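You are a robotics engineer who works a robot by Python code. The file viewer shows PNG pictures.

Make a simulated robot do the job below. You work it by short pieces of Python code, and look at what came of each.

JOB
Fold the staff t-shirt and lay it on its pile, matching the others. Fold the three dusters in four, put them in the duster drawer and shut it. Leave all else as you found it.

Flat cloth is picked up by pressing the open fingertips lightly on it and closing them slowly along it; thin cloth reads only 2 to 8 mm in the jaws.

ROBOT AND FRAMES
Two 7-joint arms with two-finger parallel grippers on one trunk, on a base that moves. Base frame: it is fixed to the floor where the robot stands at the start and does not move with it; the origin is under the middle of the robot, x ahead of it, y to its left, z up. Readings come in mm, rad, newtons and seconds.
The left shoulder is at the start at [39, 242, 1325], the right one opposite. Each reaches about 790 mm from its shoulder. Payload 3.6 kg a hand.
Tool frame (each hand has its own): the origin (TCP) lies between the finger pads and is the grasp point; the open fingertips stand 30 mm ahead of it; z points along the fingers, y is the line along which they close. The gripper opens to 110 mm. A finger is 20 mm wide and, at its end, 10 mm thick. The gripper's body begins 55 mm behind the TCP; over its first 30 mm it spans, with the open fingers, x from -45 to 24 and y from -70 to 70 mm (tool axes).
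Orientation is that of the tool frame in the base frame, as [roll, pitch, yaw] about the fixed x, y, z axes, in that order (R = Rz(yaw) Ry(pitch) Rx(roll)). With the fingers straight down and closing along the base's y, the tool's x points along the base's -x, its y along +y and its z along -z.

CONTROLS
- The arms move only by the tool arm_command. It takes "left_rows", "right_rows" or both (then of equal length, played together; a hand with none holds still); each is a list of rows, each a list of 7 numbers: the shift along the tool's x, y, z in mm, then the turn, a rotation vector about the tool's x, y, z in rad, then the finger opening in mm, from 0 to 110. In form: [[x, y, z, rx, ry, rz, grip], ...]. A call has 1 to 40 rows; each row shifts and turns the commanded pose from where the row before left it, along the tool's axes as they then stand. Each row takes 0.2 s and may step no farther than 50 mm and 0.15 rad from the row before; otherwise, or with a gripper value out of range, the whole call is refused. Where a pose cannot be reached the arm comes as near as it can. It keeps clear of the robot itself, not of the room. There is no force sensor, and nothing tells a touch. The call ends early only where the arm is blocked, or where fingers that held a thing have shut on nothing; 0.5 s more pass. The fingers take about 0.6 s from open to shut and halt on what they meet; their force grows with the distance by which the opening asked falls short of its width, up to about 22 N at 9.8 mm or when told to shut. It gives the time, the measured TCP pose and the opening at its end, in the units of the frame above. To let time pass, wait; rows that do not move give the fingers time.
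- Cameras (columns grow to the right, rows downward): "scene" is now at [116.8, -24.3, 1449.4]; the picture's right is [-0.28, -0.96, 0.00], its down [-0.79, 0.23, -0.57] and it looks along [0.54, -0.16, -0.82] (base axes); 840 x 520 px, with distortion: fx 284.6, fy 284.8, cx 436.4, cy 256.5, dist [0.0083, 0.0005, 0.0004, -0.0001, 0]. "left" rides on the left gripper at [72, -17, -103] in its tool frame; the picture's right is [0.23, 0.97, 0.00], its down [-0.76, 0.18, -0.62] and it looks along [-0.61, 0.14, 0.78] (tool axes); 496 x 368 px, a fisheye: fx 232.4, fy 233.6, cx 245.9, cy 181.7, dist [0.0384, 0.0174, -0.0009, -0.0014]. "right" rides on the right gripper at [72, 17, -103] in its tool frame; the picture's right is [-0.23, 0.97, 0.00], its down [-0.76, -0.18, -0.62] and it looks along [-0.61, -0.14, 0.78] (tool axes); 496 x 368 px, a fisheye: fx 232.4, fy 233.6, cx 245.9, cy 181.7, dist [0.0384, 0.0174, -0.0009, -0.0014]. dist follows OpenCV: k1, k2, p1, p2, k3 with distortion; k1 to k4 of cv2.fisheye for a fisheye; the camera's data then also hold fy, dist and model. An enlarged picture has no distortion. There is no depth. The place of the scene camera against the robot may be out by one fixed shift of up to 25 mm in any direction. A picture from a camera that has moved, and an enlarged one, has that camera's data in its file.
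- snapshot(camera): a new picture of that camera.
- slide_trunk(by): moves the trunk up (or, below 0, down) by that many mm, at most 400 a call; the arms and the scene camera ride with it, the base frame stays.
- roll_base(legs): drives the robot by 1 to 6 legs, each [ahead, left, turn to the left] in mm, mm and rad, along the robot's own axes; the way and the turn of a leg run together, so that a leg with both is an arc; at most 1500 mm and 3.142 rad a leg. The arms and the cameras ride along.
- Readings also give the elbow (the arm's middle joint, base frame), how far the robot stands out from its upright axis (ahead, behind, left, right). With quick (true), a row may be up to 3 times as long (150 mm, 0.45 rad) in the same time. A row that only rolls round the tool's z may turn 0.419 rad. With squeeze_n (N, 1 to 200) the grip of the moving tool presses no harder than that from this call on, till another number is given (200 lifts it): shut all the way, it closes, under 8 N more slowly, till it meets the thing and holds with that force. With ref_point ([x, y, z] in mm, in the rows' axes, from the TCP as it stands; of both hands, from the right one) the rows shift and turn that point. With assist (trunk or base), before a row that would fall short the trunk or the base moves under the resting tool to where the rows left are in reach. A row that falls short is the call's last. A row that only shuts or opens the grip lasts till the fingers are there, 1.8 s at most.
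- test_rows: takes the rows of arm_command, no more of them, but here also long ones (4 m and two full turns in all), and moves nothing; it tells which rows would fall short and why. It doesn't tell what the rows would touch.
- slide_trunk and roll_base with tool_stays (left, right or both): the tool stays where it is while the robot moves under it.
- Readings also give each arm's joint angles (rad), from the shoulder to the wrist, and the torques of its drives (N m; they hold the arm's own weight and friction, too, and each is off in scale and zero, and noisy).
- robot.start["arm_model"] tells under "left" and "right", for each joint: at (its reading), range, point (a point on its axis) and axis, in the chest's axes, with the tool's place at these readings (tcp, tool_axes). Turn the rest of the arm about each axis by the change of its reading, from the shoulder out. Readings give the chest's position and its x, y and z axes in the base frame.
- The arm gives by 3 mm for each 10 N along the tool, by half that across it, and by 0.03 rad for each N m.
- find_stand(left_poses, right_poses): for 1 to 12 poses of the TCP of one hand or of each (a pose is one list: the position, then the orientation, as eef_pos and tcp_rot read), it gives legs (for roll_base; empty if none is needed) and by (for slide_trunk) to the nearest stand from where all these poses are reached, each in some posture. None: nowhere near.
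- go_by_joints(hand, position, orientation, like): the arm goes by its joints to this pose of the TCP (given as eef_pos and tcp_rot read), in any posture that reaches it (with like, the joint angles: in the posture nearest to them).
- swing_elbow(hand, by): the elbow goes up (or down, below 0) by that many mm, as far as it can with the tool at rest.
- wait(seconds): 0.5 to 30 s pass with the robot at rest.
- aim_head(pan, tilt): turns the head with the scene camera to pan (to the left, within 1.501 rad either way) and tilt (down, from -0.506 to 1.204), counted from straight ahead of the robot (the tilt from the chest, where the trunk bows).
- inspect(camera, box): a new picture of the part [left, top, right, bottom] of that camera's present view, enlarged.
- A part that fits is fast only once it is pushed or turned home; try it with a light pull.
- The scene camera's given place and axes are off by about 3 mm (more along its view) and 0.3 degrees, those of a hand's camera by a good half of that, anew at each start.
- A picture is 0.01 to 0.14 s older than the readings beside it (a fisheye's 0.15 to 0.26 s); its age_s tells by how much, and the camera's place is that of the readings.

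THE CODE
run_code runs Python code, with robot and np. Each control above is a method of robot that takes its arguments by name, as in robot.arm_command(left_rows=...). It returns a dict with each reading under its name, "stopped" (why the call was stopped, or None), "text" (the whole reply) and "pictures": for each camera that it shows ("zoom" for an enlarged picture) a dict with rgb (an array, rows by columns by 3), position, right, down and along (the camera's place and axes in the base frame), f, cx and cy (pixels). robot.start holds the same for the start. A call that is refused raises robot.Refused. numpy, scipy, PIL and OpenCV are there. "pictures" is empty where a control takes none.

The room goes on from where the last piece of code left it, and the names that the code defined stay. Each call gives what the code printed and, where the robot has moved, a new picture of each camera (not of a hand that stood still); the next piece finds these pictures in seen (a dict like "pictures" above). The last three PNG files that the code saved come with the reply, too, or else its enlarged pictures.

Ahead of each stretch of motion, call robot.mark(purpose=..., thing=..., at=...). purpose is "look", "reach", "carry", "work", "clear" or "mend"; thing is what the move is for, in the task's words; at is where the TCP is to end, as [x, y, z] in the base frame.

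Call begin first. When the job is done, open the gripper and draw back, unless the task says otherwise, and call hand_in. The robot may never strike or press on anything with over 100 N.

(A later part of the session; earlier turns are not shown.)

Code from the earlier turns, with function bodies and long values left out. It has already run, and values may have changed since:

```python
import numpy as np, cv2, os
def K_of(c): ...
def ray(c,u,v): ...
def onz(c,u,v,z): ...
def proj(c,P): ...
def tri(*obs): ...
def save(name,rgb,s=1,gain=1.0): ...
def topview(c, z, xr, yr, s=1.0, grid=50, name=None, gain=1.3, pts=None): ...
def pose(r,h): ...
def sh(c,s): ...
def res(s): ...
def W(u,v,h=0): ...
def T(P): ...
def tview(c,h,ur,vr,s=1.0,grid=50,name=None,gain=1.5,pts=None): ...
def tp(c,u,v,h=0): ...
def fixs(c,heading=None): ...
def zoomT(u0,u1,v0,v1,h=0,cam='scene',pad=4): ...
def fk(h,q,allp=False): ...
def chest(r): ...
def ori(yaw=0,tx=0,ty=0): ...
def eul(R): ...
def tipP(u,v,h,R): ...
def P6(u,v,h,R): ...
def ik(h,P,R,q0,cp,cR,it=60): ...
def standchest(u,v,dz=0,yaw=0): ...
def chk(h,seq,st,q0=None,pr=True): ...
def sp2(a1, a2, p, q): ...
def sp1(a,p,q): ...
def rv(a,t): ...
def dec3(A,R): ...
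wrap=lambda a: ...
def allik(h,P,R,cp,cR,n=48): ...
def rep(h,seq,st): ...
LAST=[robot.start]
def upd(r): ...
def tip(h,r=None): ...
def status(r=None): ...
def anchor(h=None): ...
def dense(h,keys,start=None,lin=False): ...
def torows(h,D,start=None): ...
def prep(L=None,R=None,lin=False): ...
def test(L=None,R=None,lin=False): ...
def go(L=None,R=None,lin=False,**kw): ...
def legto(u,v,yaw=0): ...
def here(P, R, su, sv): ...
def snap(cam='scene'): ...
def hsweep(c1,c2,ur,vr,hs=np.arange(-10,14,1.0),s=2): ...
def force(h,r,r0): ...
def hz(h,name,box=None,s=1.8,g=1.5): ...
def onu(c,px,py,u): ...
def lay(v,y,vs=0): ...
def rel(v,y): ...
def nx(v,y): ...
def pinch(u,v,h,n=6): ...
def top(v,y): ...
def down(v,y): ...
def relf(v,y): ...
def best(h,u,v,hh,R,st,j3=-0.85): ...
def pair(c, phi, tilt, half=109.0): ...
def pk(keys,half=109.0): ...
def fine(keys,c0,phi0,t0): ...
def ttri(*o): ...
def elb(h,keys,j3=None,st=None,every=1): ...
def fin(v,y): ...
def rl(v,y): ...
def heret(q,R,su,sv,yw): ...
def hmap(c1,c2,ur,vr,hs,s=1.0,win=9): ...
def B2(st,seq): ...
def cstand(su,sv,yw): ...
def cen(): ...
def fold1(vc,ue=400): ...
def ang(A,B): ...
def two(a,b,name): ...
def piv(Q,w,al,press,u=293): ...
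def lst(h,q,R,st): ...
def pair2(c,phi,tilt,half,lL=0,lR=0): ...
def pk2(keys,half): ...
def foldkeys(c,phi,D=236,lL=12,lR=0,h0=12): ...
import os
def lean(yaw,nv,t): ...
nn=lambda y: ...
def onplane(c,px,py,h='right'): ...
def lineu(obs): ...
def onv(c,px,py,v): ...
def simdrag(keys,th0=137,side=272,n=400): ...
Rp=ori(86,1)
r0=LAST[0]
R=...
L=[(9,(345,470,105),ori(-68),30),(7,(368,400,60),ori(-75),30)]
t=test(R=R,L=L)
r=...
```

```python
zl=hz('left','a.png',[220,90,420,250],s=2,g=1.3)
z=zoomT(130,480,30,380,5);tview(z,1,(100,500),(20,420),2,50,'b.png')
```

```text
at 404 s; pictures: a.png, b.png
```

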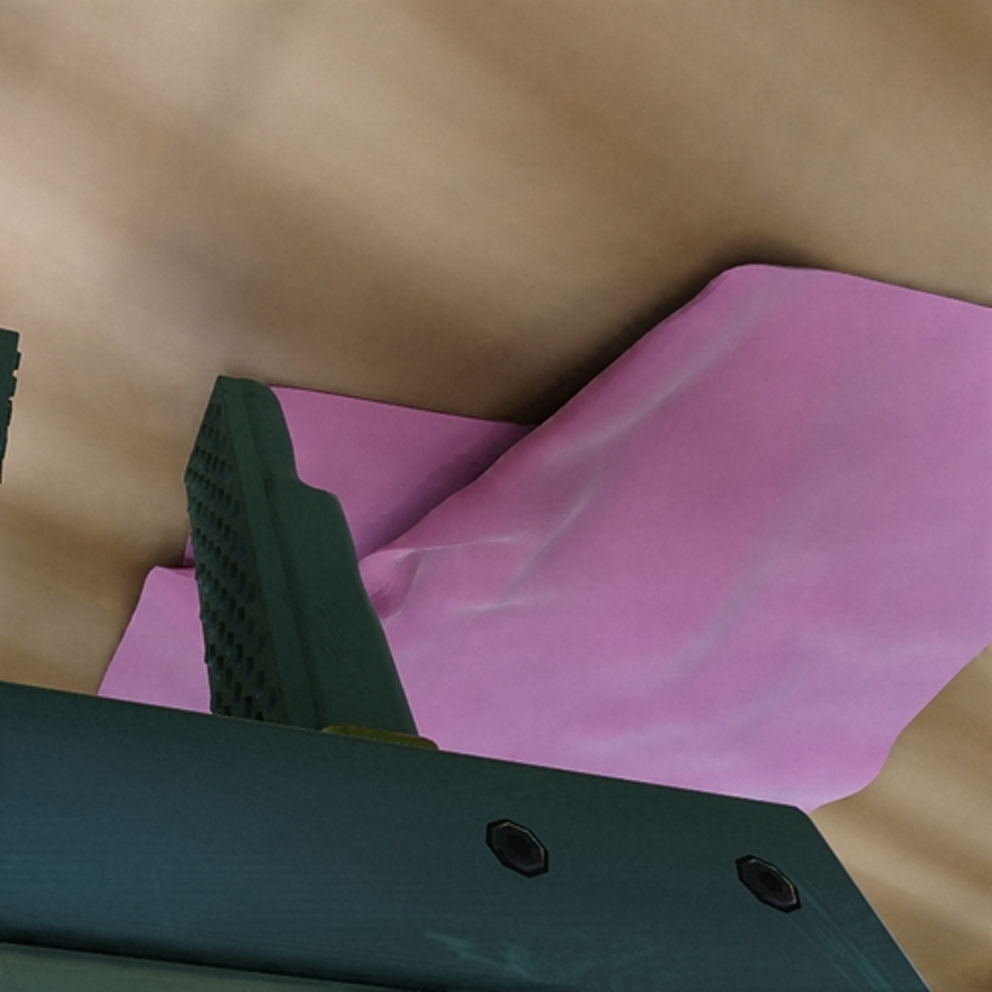

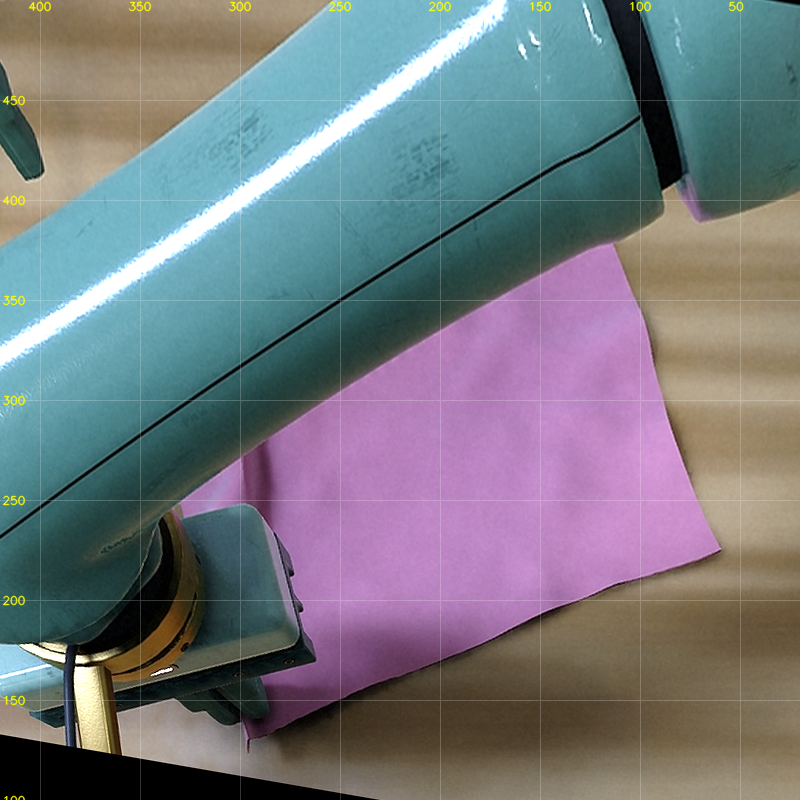

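```python
for p in[(186,555),(272,385),(535,425),(150,568),(100,692)]: print(p,tp(zl,p[0]/2,p[1]/2,1))
robot.mark(purpose='reach',thing='pink duster',at=[float(x) for x in W(340,345,26)])
r=go(L=[(3,(340,349,22),ori(-73),30)])
cl=snap('left');zl=hz('left','a.png',[150,60,370,230],g=1.3)
tview(cl,1,(280,420),(280,410),5,10,'b.png',1.4)
```

```text
(186, 555) [309. 344.   1.]
(272, 385) [361.2 352.5   1. ]
(535, 425) [382.1 291.5   1. ]
(150, 568) [300.7 350.1   1. ]
(100, 692) [252.2 339.4   1. ]
t 404.7 stopped None base [-156.  144.] 4.6 out [610.0, 320.0, 460.0, 310.0] chest [459.1, 140.4, 1175.9]
  left tip [339.6 348.8  22.2] z [-0.  0. -1.] yaw -73 w 30.4 q [ 1.31  0.58 -1.39  1.6   1.81 -1.86 -1.35] el [141. 557. 264.]
  right tip [146.3 297.6  11.4] z [ 0.01 -0.   -1.  ] yaw 104 w 2.8 q [ 1.57 -0.24 -1.89  1.59  1.86 -1.54  2.16] el [220.  31. 316.]
  err left [-0.4 -0.3  0.2] tq [17.03, 1.33, 4.76, 2.15, -0.02, 0.08, 0.05]
at 405 s; pictures: scene, left, a.png, b.png
```

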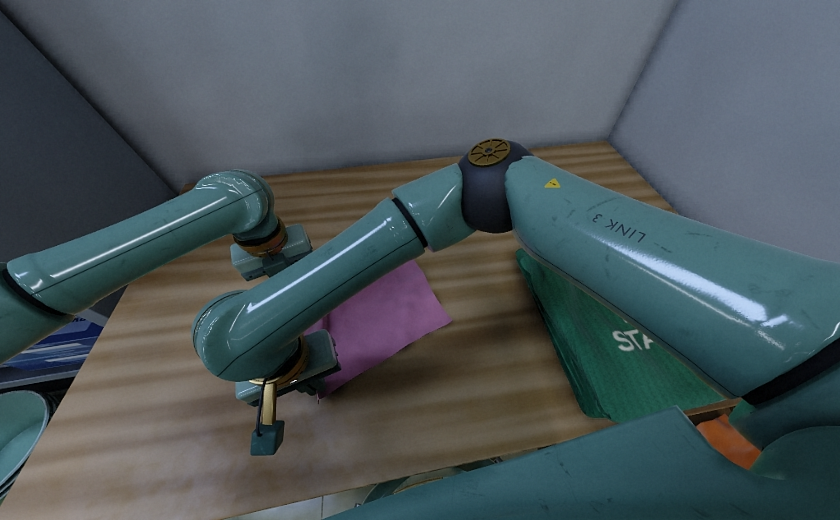

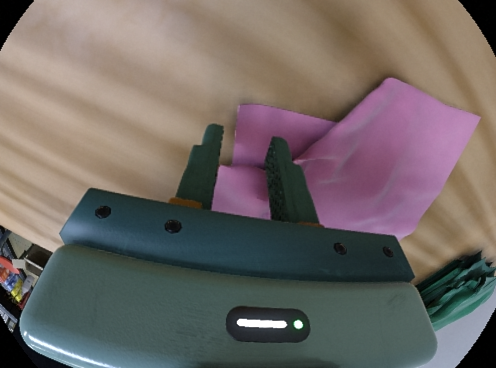

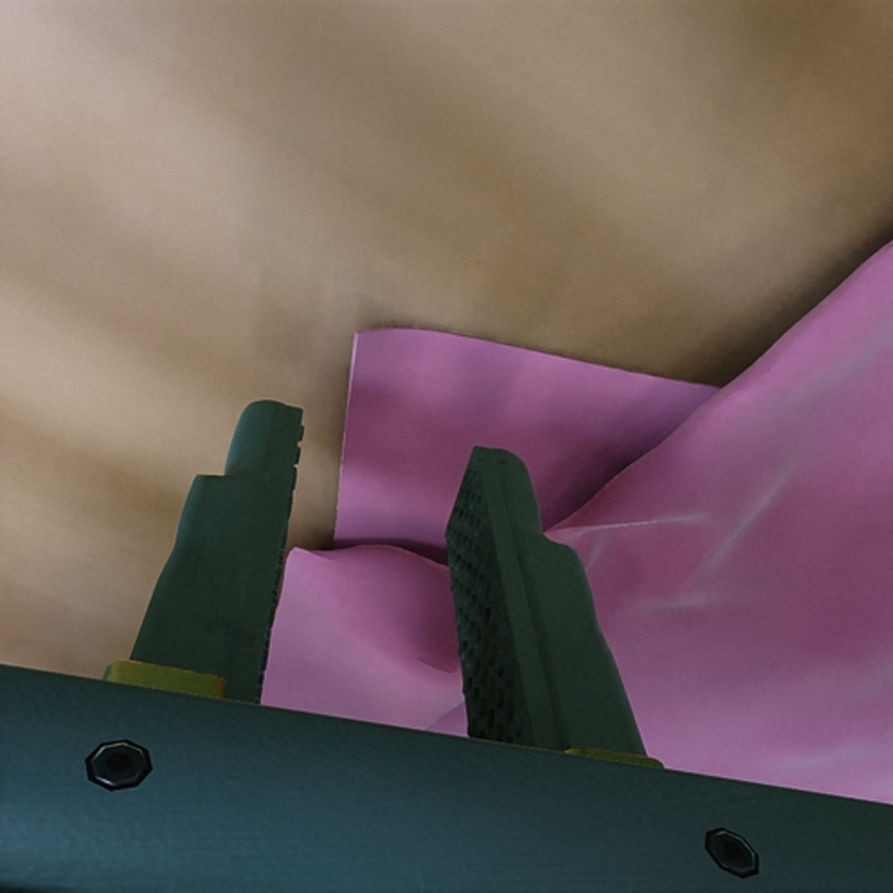

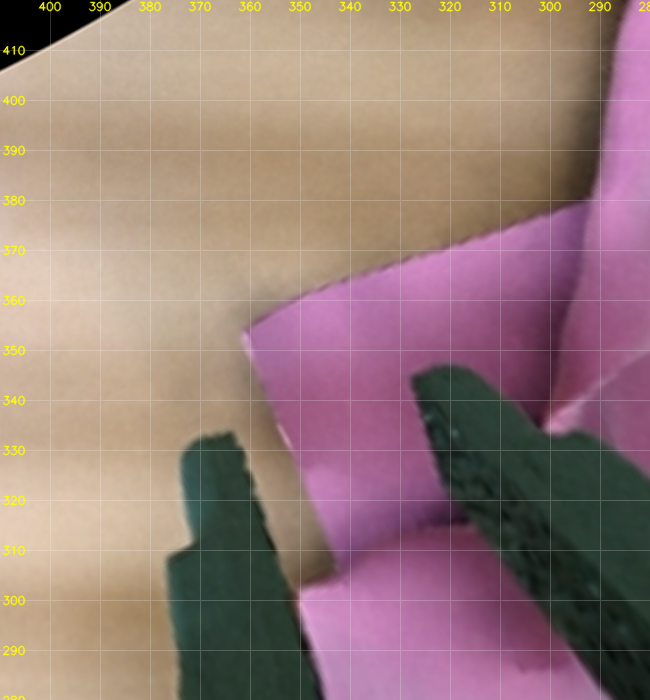

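```python
r0=LAST[0]
r=go(L=[(1,(338.5,347,8),ori(-69),30),(2,(338.5,346.5,-4.5),ori(-68),30),(2,None,None,12),(1,None,None,0)])
zl=hz('left','a.png',[150,60,370,230],g=1.3);print(cen())
```

```text
t 411.5 stopped None base [-156.  144.] 4.6 out [600.0, 320.0, 460.0, 310.0] chest [458.6, 140.2, 1175.9]
  left tip [338.7 345.9  -2.2] z [ 0.01 -0.   -1.  ] yaw -68 w 2.0 q [ 1.26  0.57 -1.39  1.57  1.74 -1.79 -1.3 ] el [138. 554. 252.]
  right tip [145.9 297.6  11.5] z [ 0.01 -0.   -1.  ] yaw 104 w 2.8 q [ 1.57 -0.24 -1.89  1.59  1.86 -1.54  2.16] el [220.  31. 316.]
  err left [ 0.  -0.5  2.3] tq [13.14, 1.56, 3.6, 1.57, -0.16, 0.1, 0.02]
(array([242.3399052 , 321.72662086,   4.6507111 ]), np.float64(99.62328422047912), np.float64(-75.92951028141043))
at 412 s; pictures: scene, left, a.png
```

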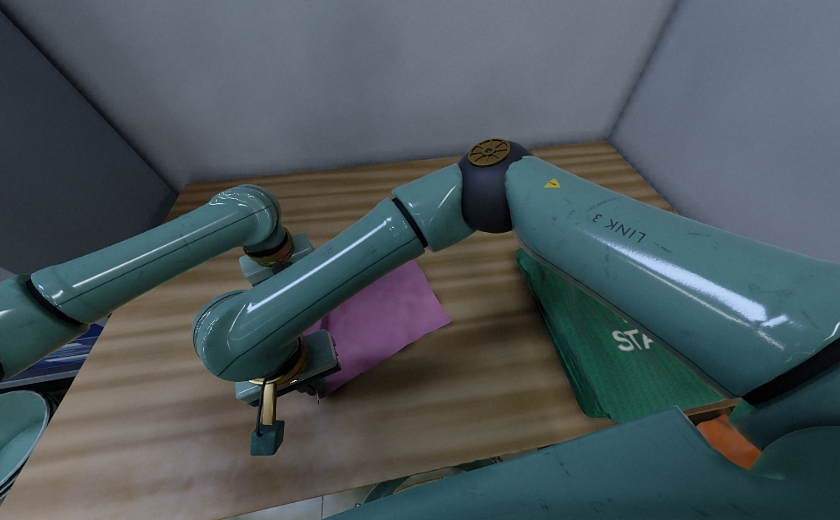

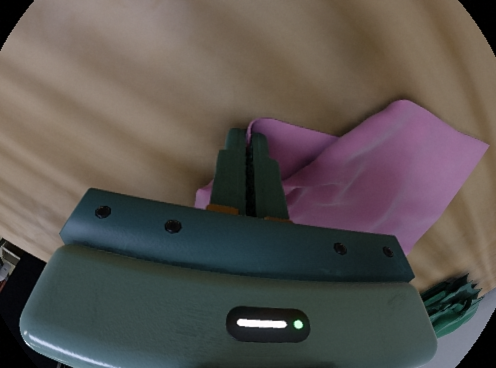

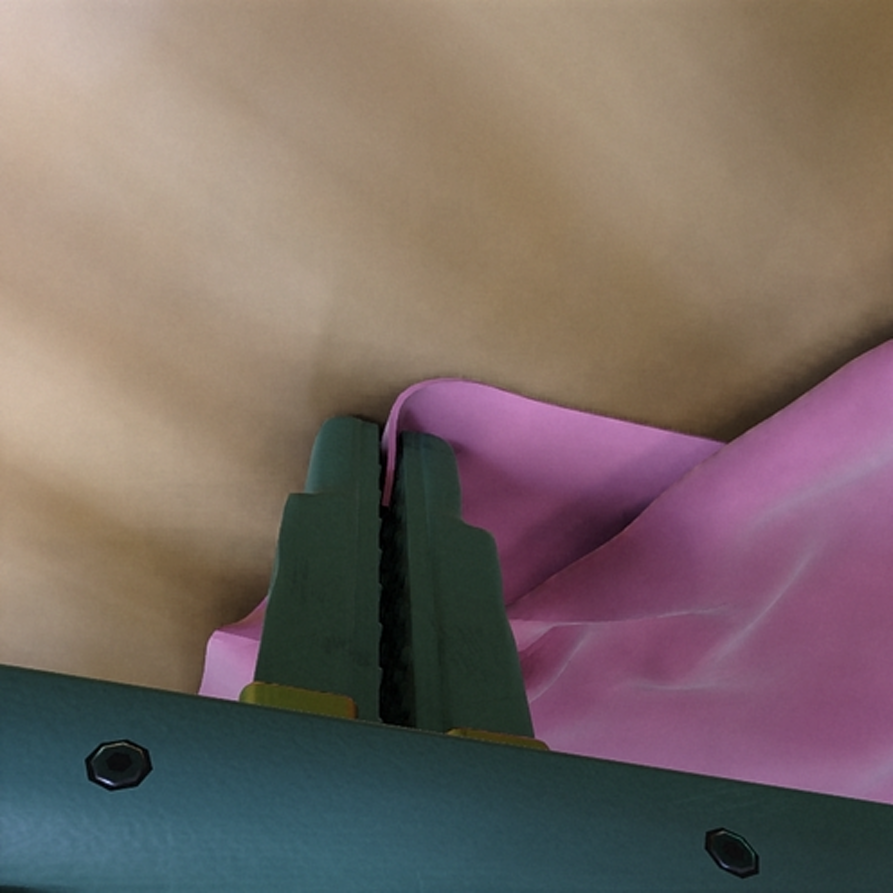

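```python
L=[(1,(340,350,8),None,None),(3,(354,384,13),ori(-69),None),(2,(355,400,12),ori(-69),None)]
R=[(1,None,None,None),(3,(145,304,12),ori(108),None),(2,(142,318,12),ori(110),None)]
t=test(L=L,R=R)
if 'every row' in t['text']:
    robot.mark(purpose='work',thing='pink duster',at=[float(x) for x in W(355,400,42)])
    r=go(L=L,R=R)
    cl=snap('left');cr=snap('right')
    tview(cl,0,(230,520),(50,440),2,50,'a.png',1.2);tview(cr,0,(80,370),(0,390),2,50,'b.png');two('a.png','b.png','c.png');os.remove('a.png');os.remove('b.png')
    z=zoomT(130,480,30,380,5);tview(z,1,(100,500),(20,420),2,50,'d.png');print(cen())
```

```text
6 rows: every row is in reach
t 413.2 stopped None base [-156.  144.] 4.6 out [630.0, 320.0, 480.0, 310.0] chest [459.0, 140.3, 1175.9]
  left tip [355.2 400.3  11.8] z [ 0. -0. -1.] yaw -69 w 2.0 q [ 1.28  0.66 -1.34  1.52  1.79 -1.81 -1.46] el [127. 577. 263.]
  right tip [142.4 318.   11.9] z [ 0. -0. -1.] yaw 110 w 2.8 q [ 1.55 -0.3  -1.88  1.5   1.88 -1.56  2.04] el [211.  49. 311.]
  err left [ 0.2  0.4 -0.2] tq [16.31, 2.51, 5.02, 2.23, -0.12, 0.16, 0.01]
  err right [ 0.4  0.1 -0.1] tq [8.55, -2.19, 5.74, 1.2, -0.11, 0.14, 0.05]
(array([248.79598513, 359.11163161,  11.85019361]), np.float64(114.08046988493544), np.float64(-68.85125239120532))
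at 413 s; pictures: scene, right, left, c.png, d.png
```

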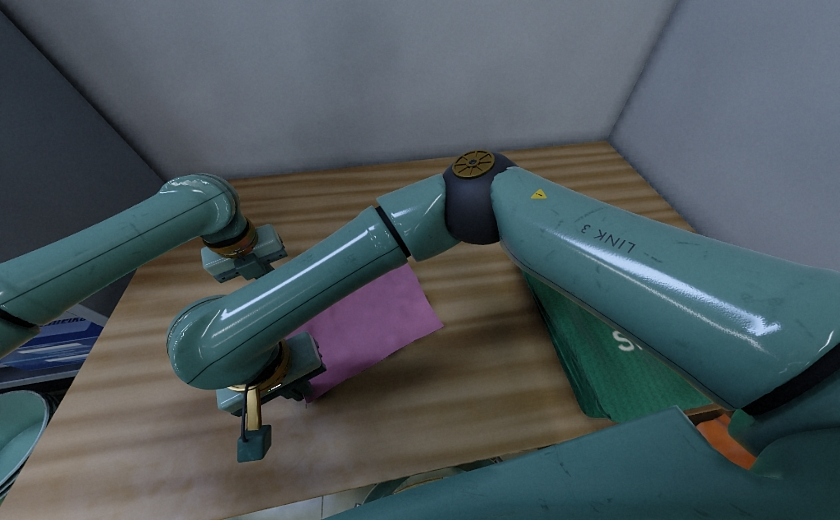

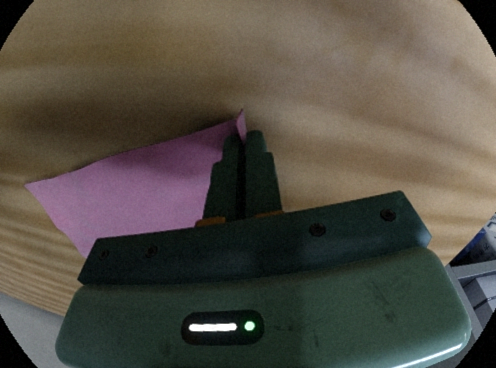

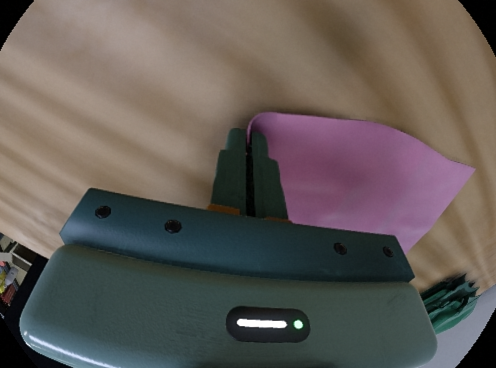

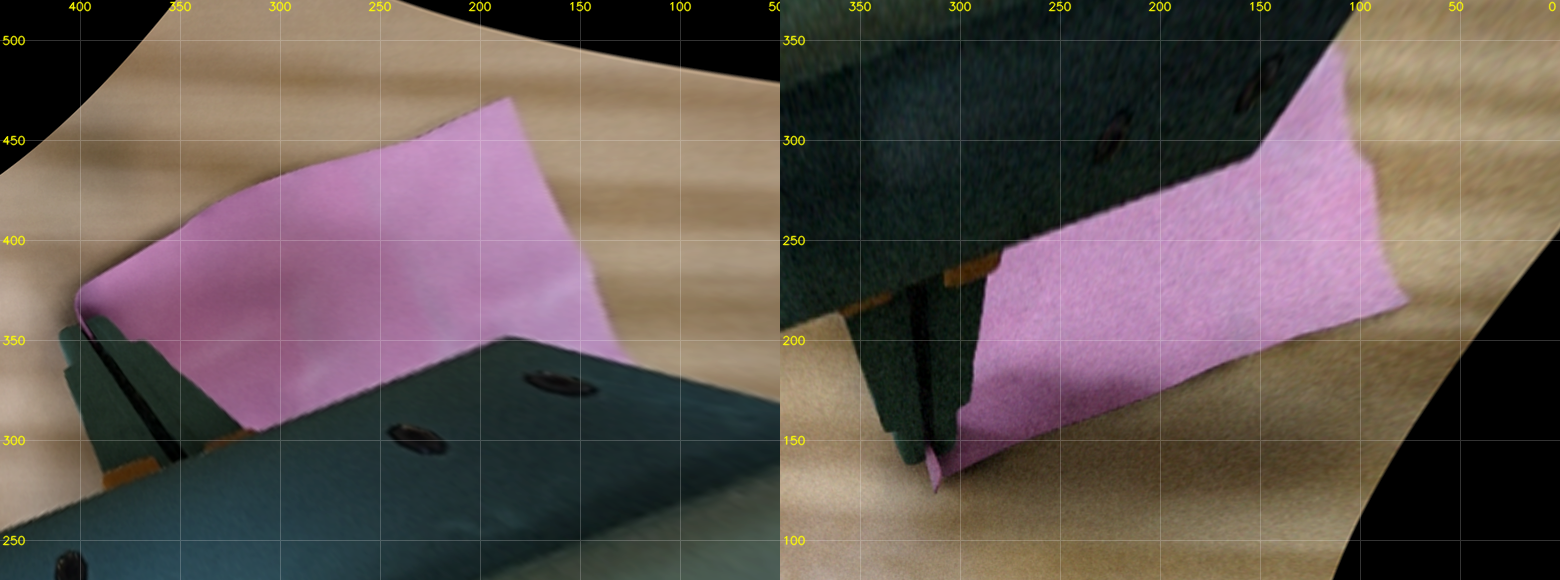

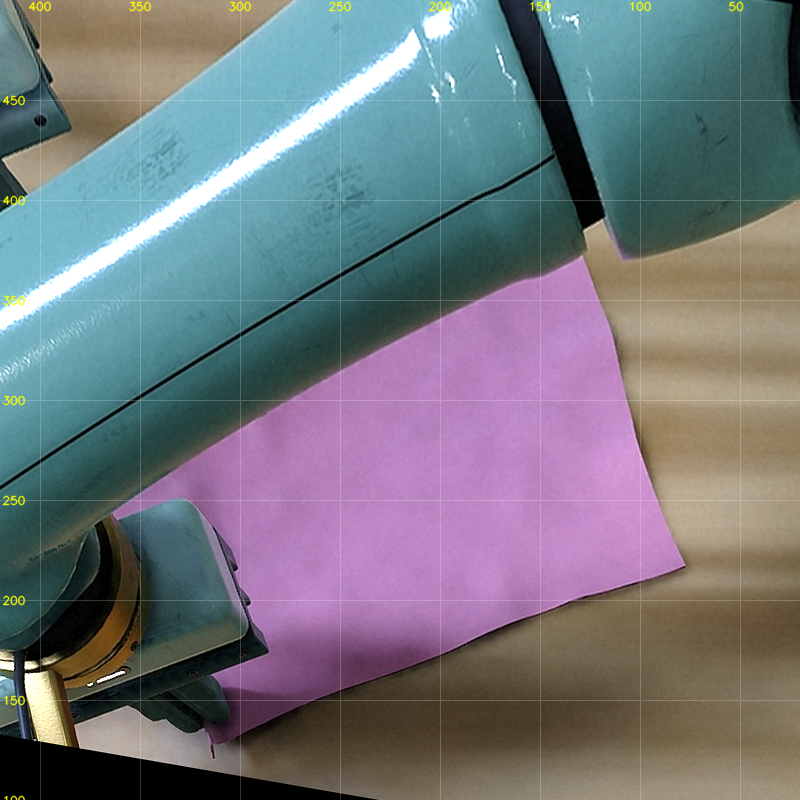

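```python
c0=np.array([248.8,359.1,0]);c1=np.array([339.4,147.7,0]);K=[]
for k,f,h,t in[(2,0.12,50,0),(2,0.33,88,0),(2,0.55,98,-2),(2,0.78,72,-5),(2,0.94,32,-7),(2,1.0,11,-7)]:
    K.append((k,c0+(c1-c0)*f+[0,0,h],-68.9+3.3*f,t,12*min(1,f/0.8),0,None))
KK=pk2(K,114)
t=test(**KK)
if 'every row' in t['text']:
    robot.mark(purpose='work',thing='pink duster',at=[float(x) for x in W(339,148,41)])
    r=go(**KK)
    cl=snap('left');cr=snap('right')
    tview(cl,0,(250,520),(80,420),2,50,'a.png',1.2);tview(cr,0,(100,370),(20,360),2,50,'b.png');two('a.png','b.png','c.png')
    zl=hz('left','d.png',[150,60,350,230],g=1.2);zr=hz('right','e.png',[150,60,350,230]);two('d.png','e.png','f.png')
    for f in['a.png','b.png','d.png','e.png']:os.remove(f)
```

```text
12 rows: every row is in reach
t 416.3 stopped None base [-156.  144.] 4.6 out [670.0, 320.0, 300.0, 440.0] chest [459.2, 140.1, 1175.6]
  left tip [443.2 195.5  11.4] z [ 0.14  0.2  -0.97] yaw -65 w 2.0 q [ 1.41 -0.16 -1.48  0.71  1.56 -1.77 -1.35] el [193. 335. 277.]
  right tip [236.   99.3  10.5] z [-0.05  0.11 -0.99] yaw 114 w 2.8 q [ 1.5   0.54 -1.78  1.98  1.73 -1.48  1.57] el [ 221. -204.  300.]
  err left [-0.1  0.7  0.4] tq [18.75, -3.01, 2.91, 2.0, -0.31, 0.08, 0.04]
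  err right [ 0.4 -1.3 -0.5] tq [8.95, 0.43, 5.57, 2.22, -0.06, 0.2, 0.0]
at 416 s; pictures: scene, right, left, c.png, f.png
```

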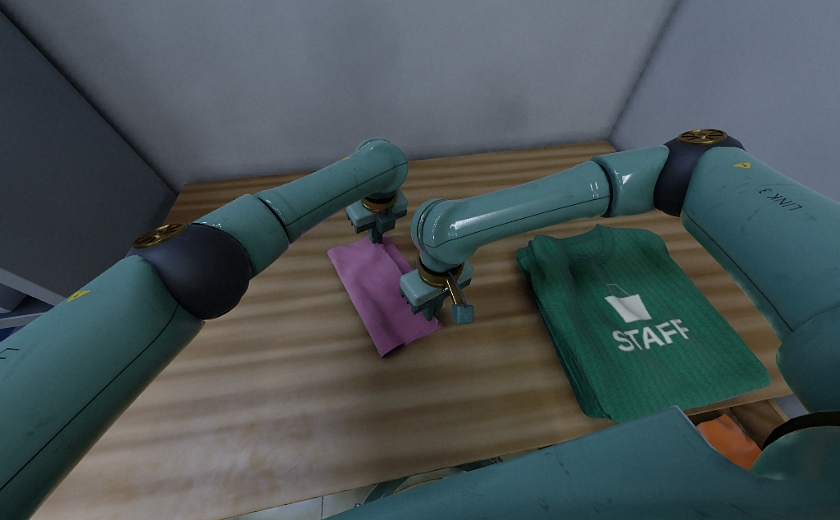

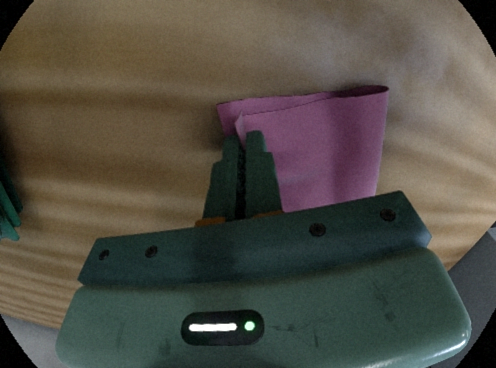

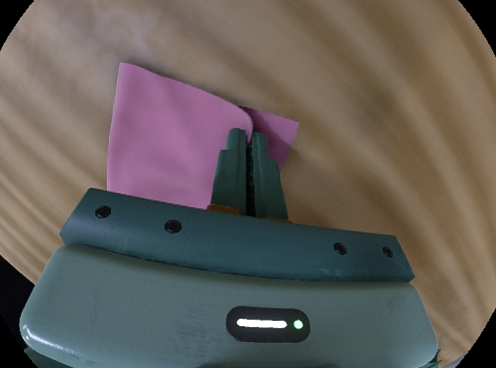

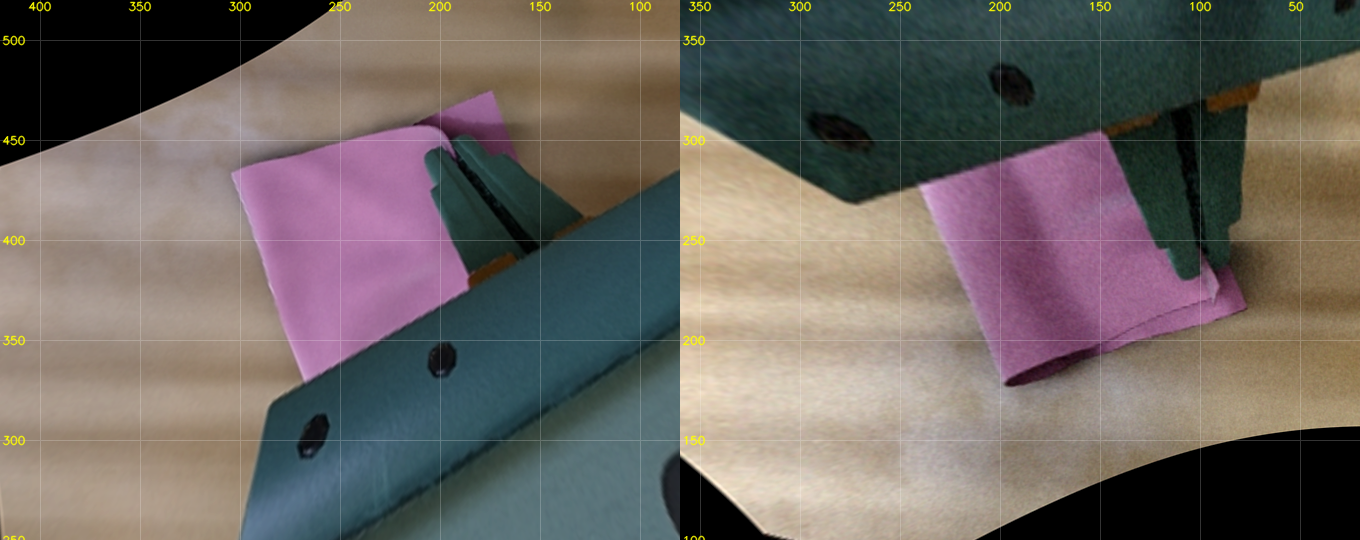

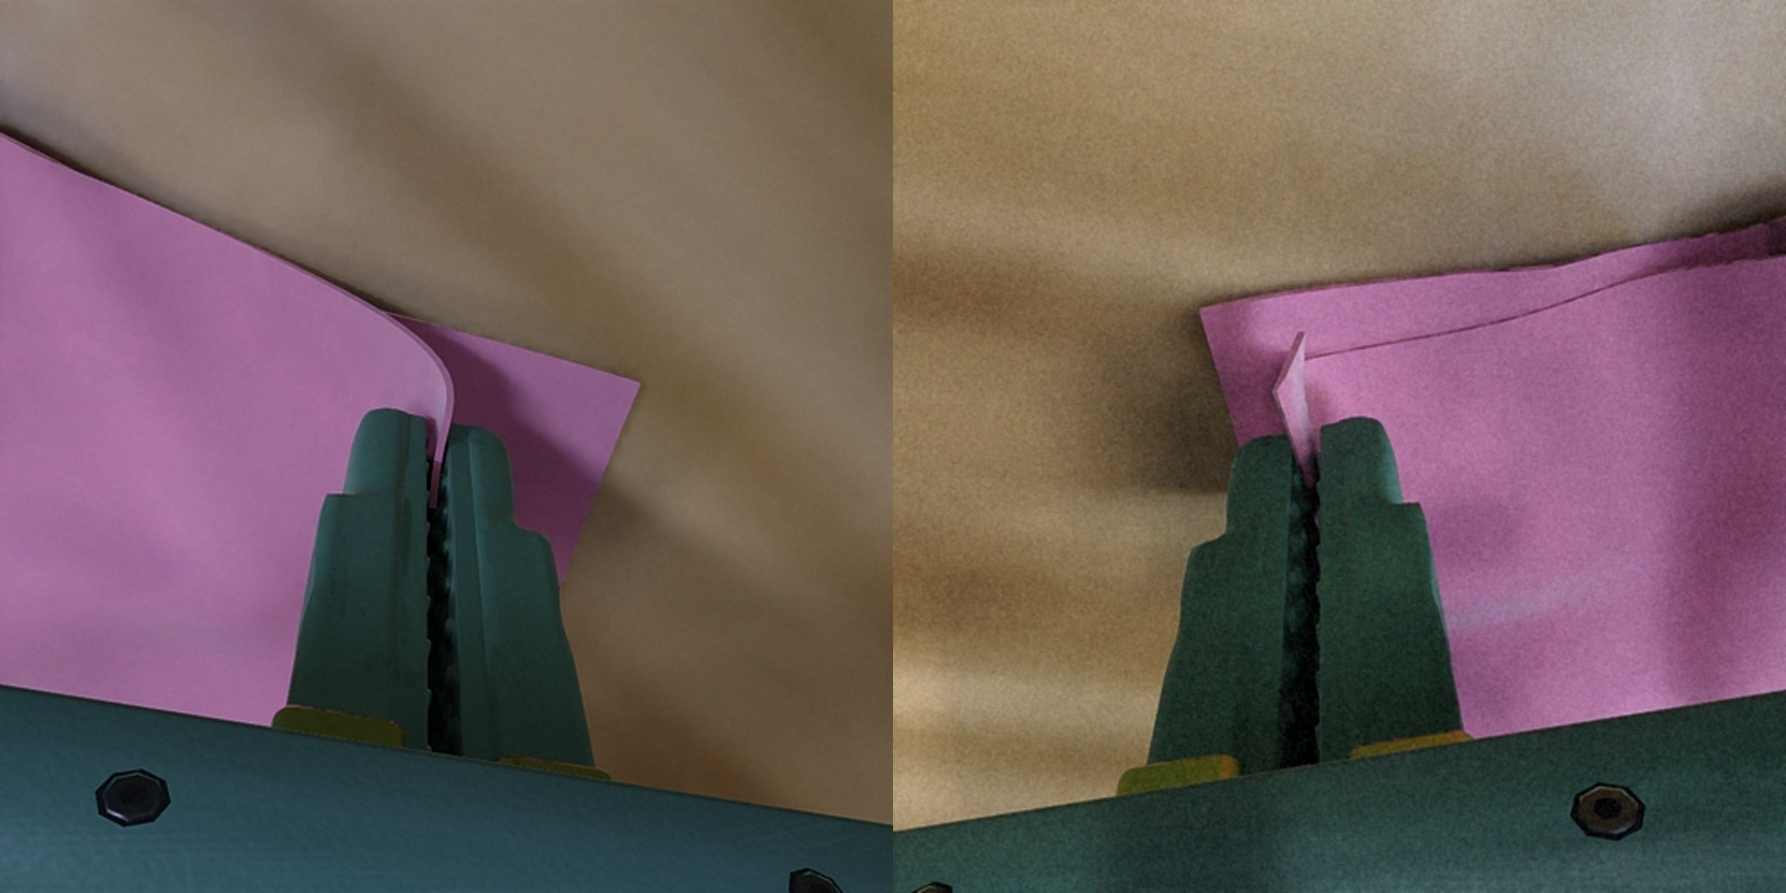

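```python
th=22.5;e=np.array([np.cos(np.radians(th)),np.sin(np.radians(th)),0]);n=np.array([e[1],-e[0],0])
A=np.array([305.5,249,0])+11*n
a=tip('left');b=tip('right')
RA=lean(th,n,7);RB=lean(th+180,n,-22)
L=[(2,a+5*n,None,24),(2,a+15*n+[0,0,32],None,26),(11,A+[0,0,44],RA,56)]
R=[(2,b+2*n,None,22),(2,b+8*n+[0,0,32],None,24),(11,A+145*n+[0,0,72],RB,80)]
t=test(L=L,R=R)
if 'every row' in t['text']:
    robot.mark(purpose='reach',thing='pink duster',at=[float(x) for x in tipP(*A,RA)])
    r=go(L=L,R=R)
    z=zoomT(140,500,40,340);tview(z,0,(120,520),(20,350),2,50,'a.png',1.3)
    cl=snap('left');cr=snap('right')
    tview(cl,0,(120,520),(20,350),2,50,'b.png',1.2);tview(cr,0,(120,520),(20,350),2,50,'d.png');two('b.png','d.png','c.png');os.remove('b.png');os.remove('d.png')
```

```text
15 rows: every row is in reach
t 419.8 stopped None base [-156.  144.] 4.6 out [600.0, 320.0, 410.0, 440.0] chest [459.3, 139.8, 1176.0]
  left tip [309.  238.4  44.3] z [ 0.05 -0.11 -0.99] yaw 23 w 56.0 q [ 1.38  0.45 -1.47  1.74  1.78 -1.74  0.55] el [166. 521. 273.]
  right tip [365.3 103.5  71.3] z [-0.14  0.35 -0.93] yaw -157 w 80.0 q [ 1.41  0.52 -1.39  1.48  2.09 -1.6  -0.52] el [ 219. -201.  287.]
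  err left [-0.6 -0.4  0.3] tq [16.33, -1.0, 4.86, 1.76, 0.02, 0.13, -0.03]
  err right [ 0.1 -1.4 -0.7] tq [11.25, 0.77, 5.89, 2.63, 0.13, 0.39, 0.06]
at 420 s; pictures: scene, right, left, a.png, c.png
```

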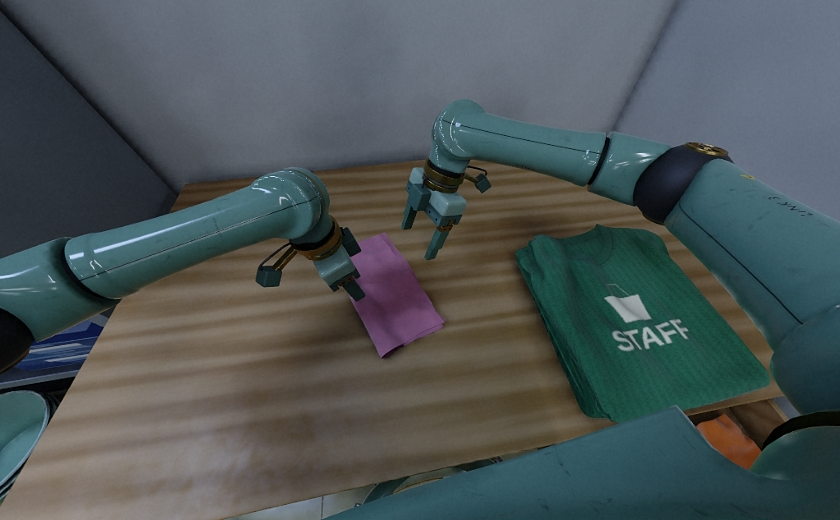

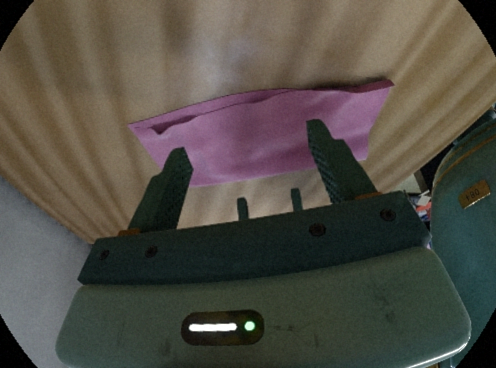

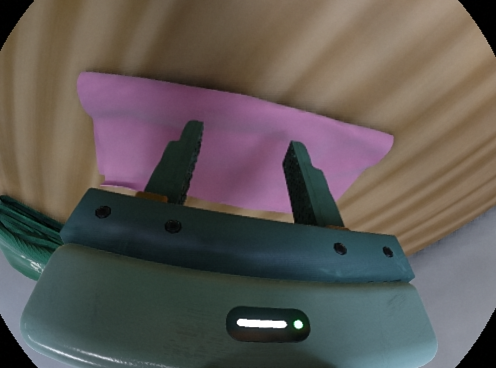

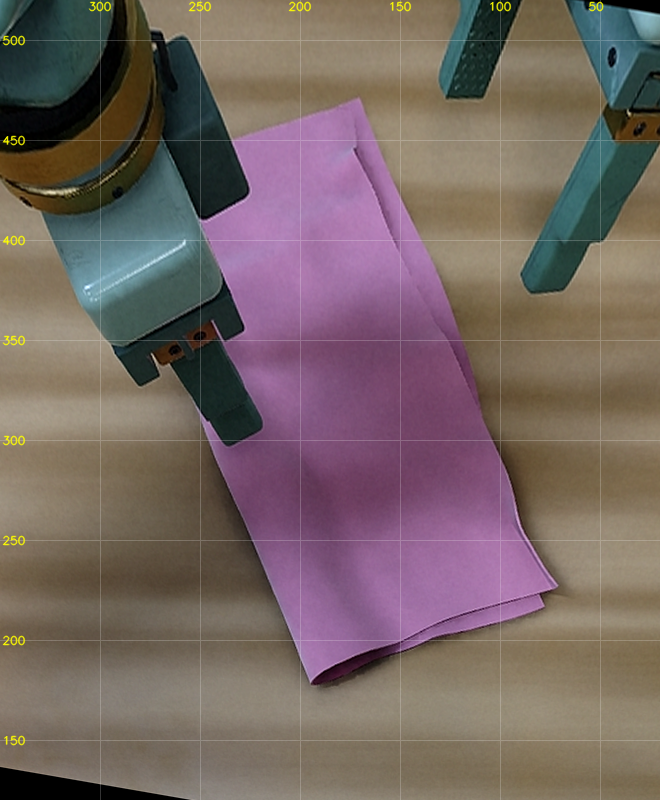

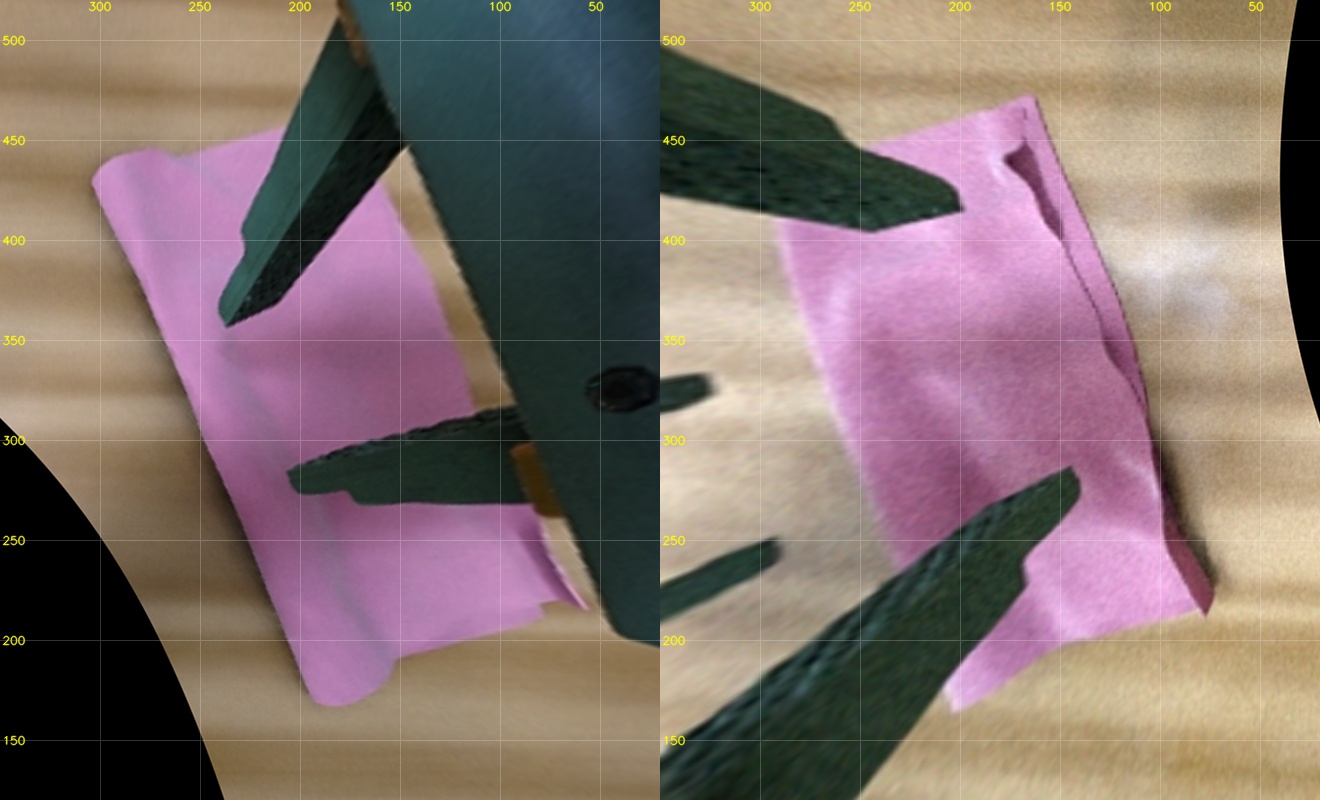

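```python
A=np.array([308.5,237.5,0.])
robot.mark(purpose='work',thing='pink duster',at=[float(x) for x in tipP(*A,RA)])
r=go(L=[(2,A+[0,0,10],None,56),(2,A+[0,0,-3],None,56),(5,None,None,12),(1,None,None,0)])
w=r['left_gripper_width']
if w>2.0:
    robot.mark(purpose='work',thing='pink duster',at=[float(x) for x in tipP(*(A+[0,0,88]),lean(th,n,24))])
    r=go(L=[(2,A+[0,0,22],lean(th,n,11),None),(4,A+4*n+[0,0,86],lean(th,n,24),None)])
z=zoomT(170,490,60,340,40);save('a.png',z['rgb'],1.4,1.3)
zr=hz('right','b.png',[110,40,390,240]);zl=hz('left','c.png',[130,0,390,220],g=1.2)
```

```text
t 428.0 stopped None base [-156.  144.] 4.6 out [600.0, 320.0, 410.0, 440.0] chest [458.5, 140.1, 1176.2]
  left tip [308.4 237.1   0.2] z [ 0.04 -0.12 -0.99] yaw 22 w 6.4 q [ 1.29  0.43 -1.48  1.67  1.67 -1.66  0.48] el [158. 515. 247.]
  right tip [365.1 103.8  72.3] z [-0.14  0.35 -0.93] yaw -157 w 80.0 q [ 1.41  0.52 -1.4   1.48  2.09 -1.6  -0.52] el [ 219. -201.  288.]
  err left [-0.  -0.3  3.2] tq [13.41, 0.82, 3.5, 1.22, -0.25, -0.05, 0.03]
t 429.7 stopped None base [-156.  144.] 4.6 out [600.0, 320.0, 470.0, 440.0] chest [459.3, 140.1, 1176.3]
  left tip [310.  234.   86.2] z [ 0.16 -0.37 -0.92] yaw 23 w 4.8 q [ 1.3   0.62 -1.32  1.92  1.69 -1.5   0.42] el [134. 568. 266.]
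  right tip [365.6 103.9  72. ] z [-0.14  0.35 -0.93] yaw -157 w 80.0 q [ 1.41  0.52 -1.4   1.48  2.09 -1.6  -0.52] el [ 219. -201.  288.]
  err left [-0.1  0.1  0.3] tq [14.56, -0.06, 5.0, 1.84, -0.03, 0.38, 0.0]
at 430 s; pictures: scene, left, a.png, b.png, c.png
```

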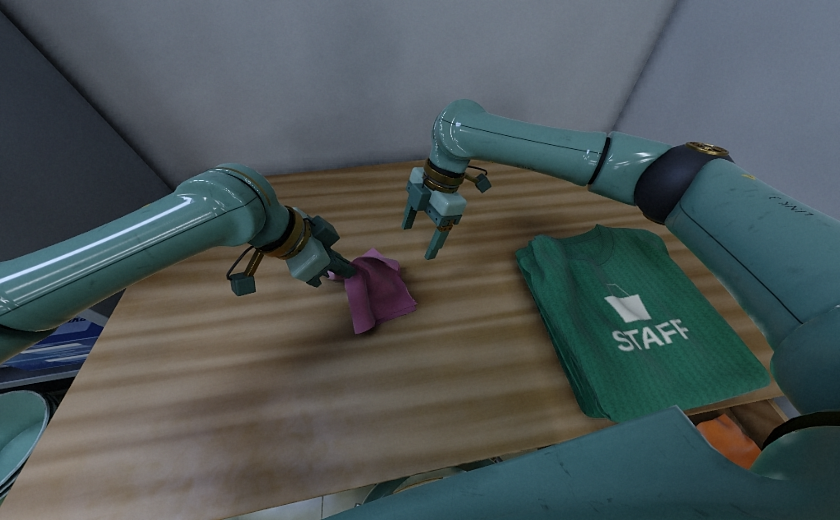

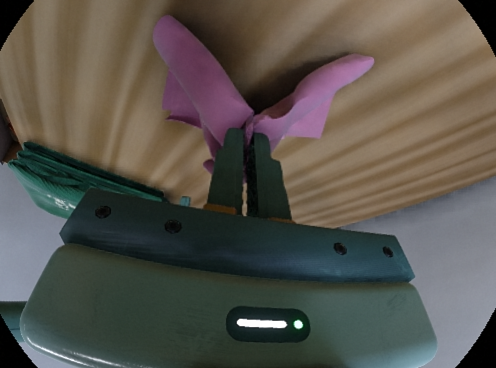

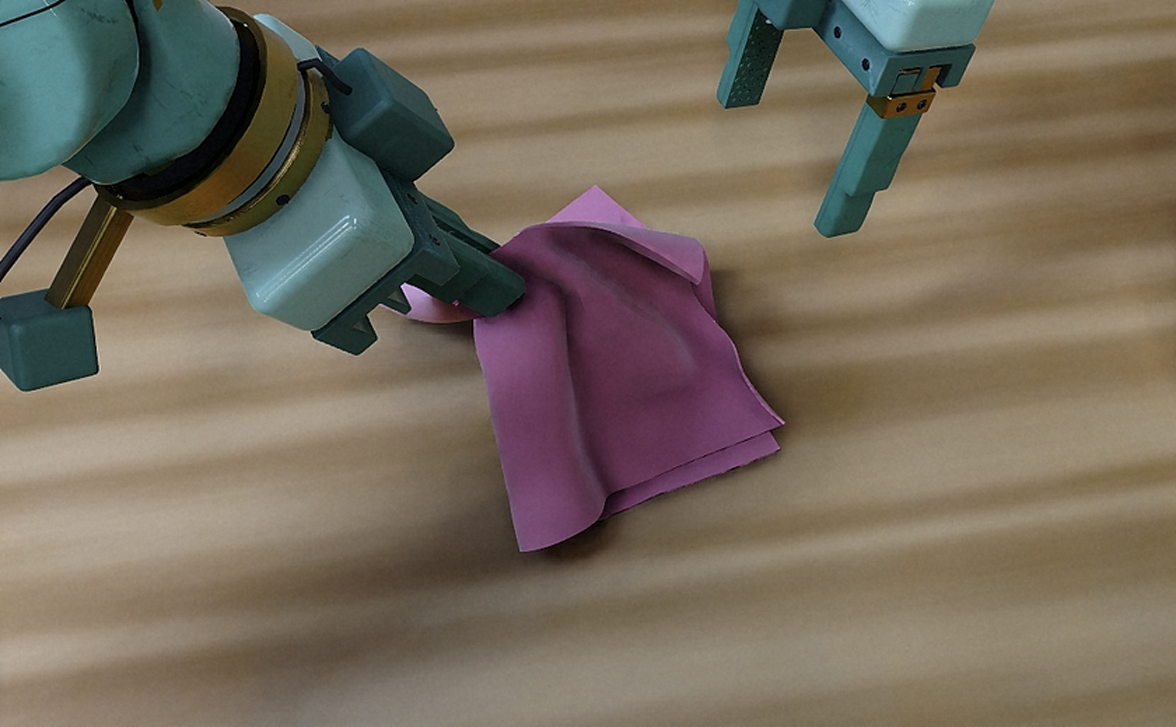

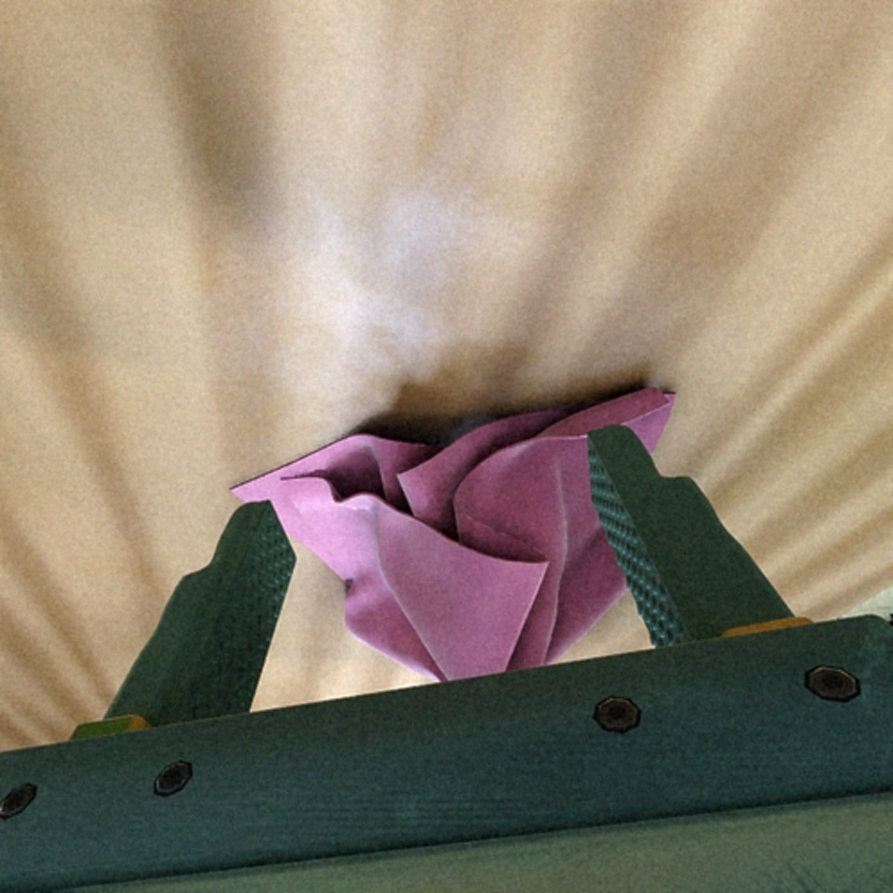

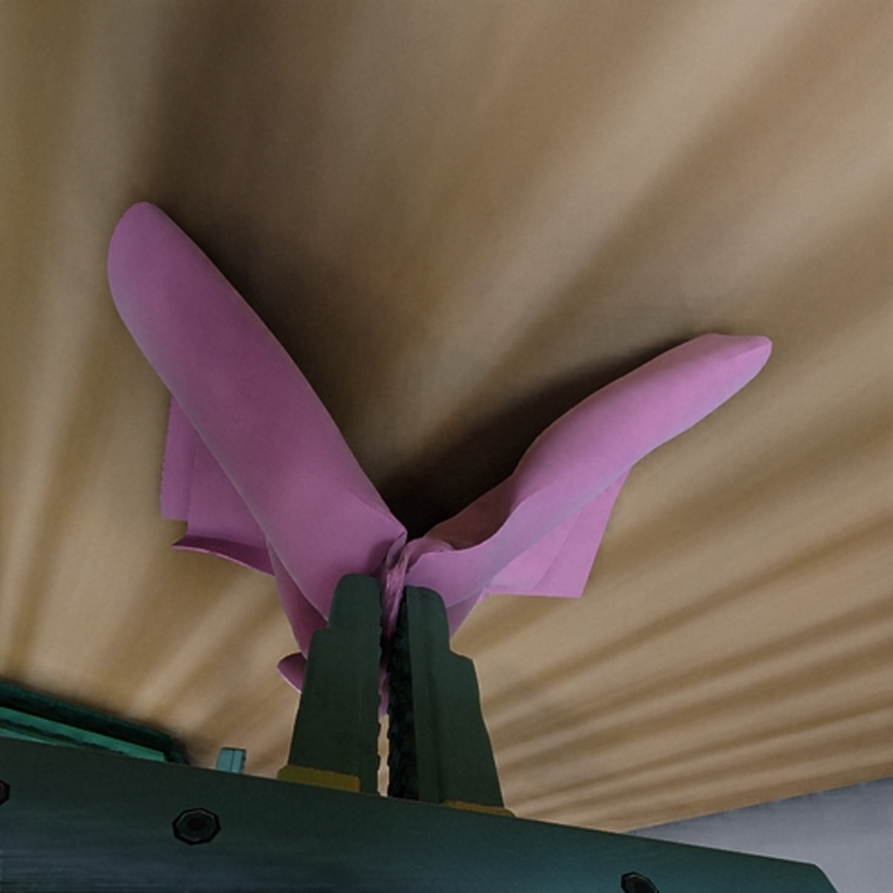

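```python
def en(P): P=np.array(P,float);return np.array([P@e,P@n,P[2]]).round()
print('A',en(tip('left')))
zr2=hz('right','a.png',[170,120,330,230],s=2,g=1.6)
z2=zoomT(280,400,110,230,40);save('b.png',z2['rgb'],1.2,1.6)
P,er=ttri((z,697/1.4,284/1.4),(zr,546/1.8,562/1.8));print('top apex end',P,en(P),er)
for p in[(780,449),(597,185),(520,552)]: print(p,en(tp(z,p[0]/1.4,p[1]/1.4,1)))
for p in[(230,490),(675,394),(360,434)]: print(p,en(tp(zr,p[0]/1.8,p[1]/1.8,1)))
for p in[(398,477),(455,500),(510,668)]: print(p,[en(tp(zr,p[0]/1.8,p[1]/1.8,h)).tolist() for h in(10,20,30,40,60,80)])
for p in[(708,255),(700,240),(560,222),(620,235)]: print(p,[en(tp(z,p[0]/1.4,p[1]/1.4,h)).tolist() for h in(20,30,40,60,80)])
```

```text
A [376. -98.  86.]
top apex end [314. 150.  61.] [348. -18.  61.] [0.8, 0.8]
(780, 449) [287. -15.   1.]
(597, 185) [471. -20.   1.]
(520, 552) [ 304. -133.    1.]
(230, 490) [472. -14.   1.]
(675, 394) [288. -14.   1.]
(360, 434) [409.   1.   1.]
(398, 477) [[399.0, -17.0, 10.0], [396.0, -6.0, 20.0], [394.0, 5.0, 30.0], [391.0, 16.0, 40.0], [387.0, 39.0, 60.0], [382.0, 61.0, 80.0]]
(455, 500) [[379.0, -39.0, 10.0], [378.0, -27.0, 20.0], [377.0, -14.0, 30.0], [375.0, -1.0, 40.0], [373.0, 24.0, 60.0], [371.0, 49.0, 80.0]]
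(510, 668) [[374.0, -246.0, 10.0], [373.0, -220.0, 20.0], [373.0, -195.0, 30.0], [372.0, -169.0, 40.0], [370.0, -117.0, 60.0], [368.0, -66.0, 80.0]]
(708, 255) [[386.0, 3.0, 20.0], [379.0, 1.0, 30.0], [372.0, -2.0, 40.0], [358.0, -7.0, 60.0], [344.0, -12.0, 80.0]]
(700, 240) [[396.0, 4.0, 20.0], [389.0, 2.0, 30.0], [382.0, -1.0, 40.0], [368.0, -6.0, 60.0], [353.0, -11.0, 80.0]]
(560, 222) [[443.0, -49.0, 20.0], [435.0, -51.0, 30.0], [427.0, -52.0, 40.0], [411.0, -55.0, 60.0], [394.0, -58.0, 80.0]]
(620, 235) [[420.0, -28.0, 20.0], [412.0, -29.0, 30.0], [405.0, -31.0, 40.0], [389.0, -35.0, 60.0], [374.0, -39.0, 80.0]]
at 430 s; pictures: a.png, b.png
```

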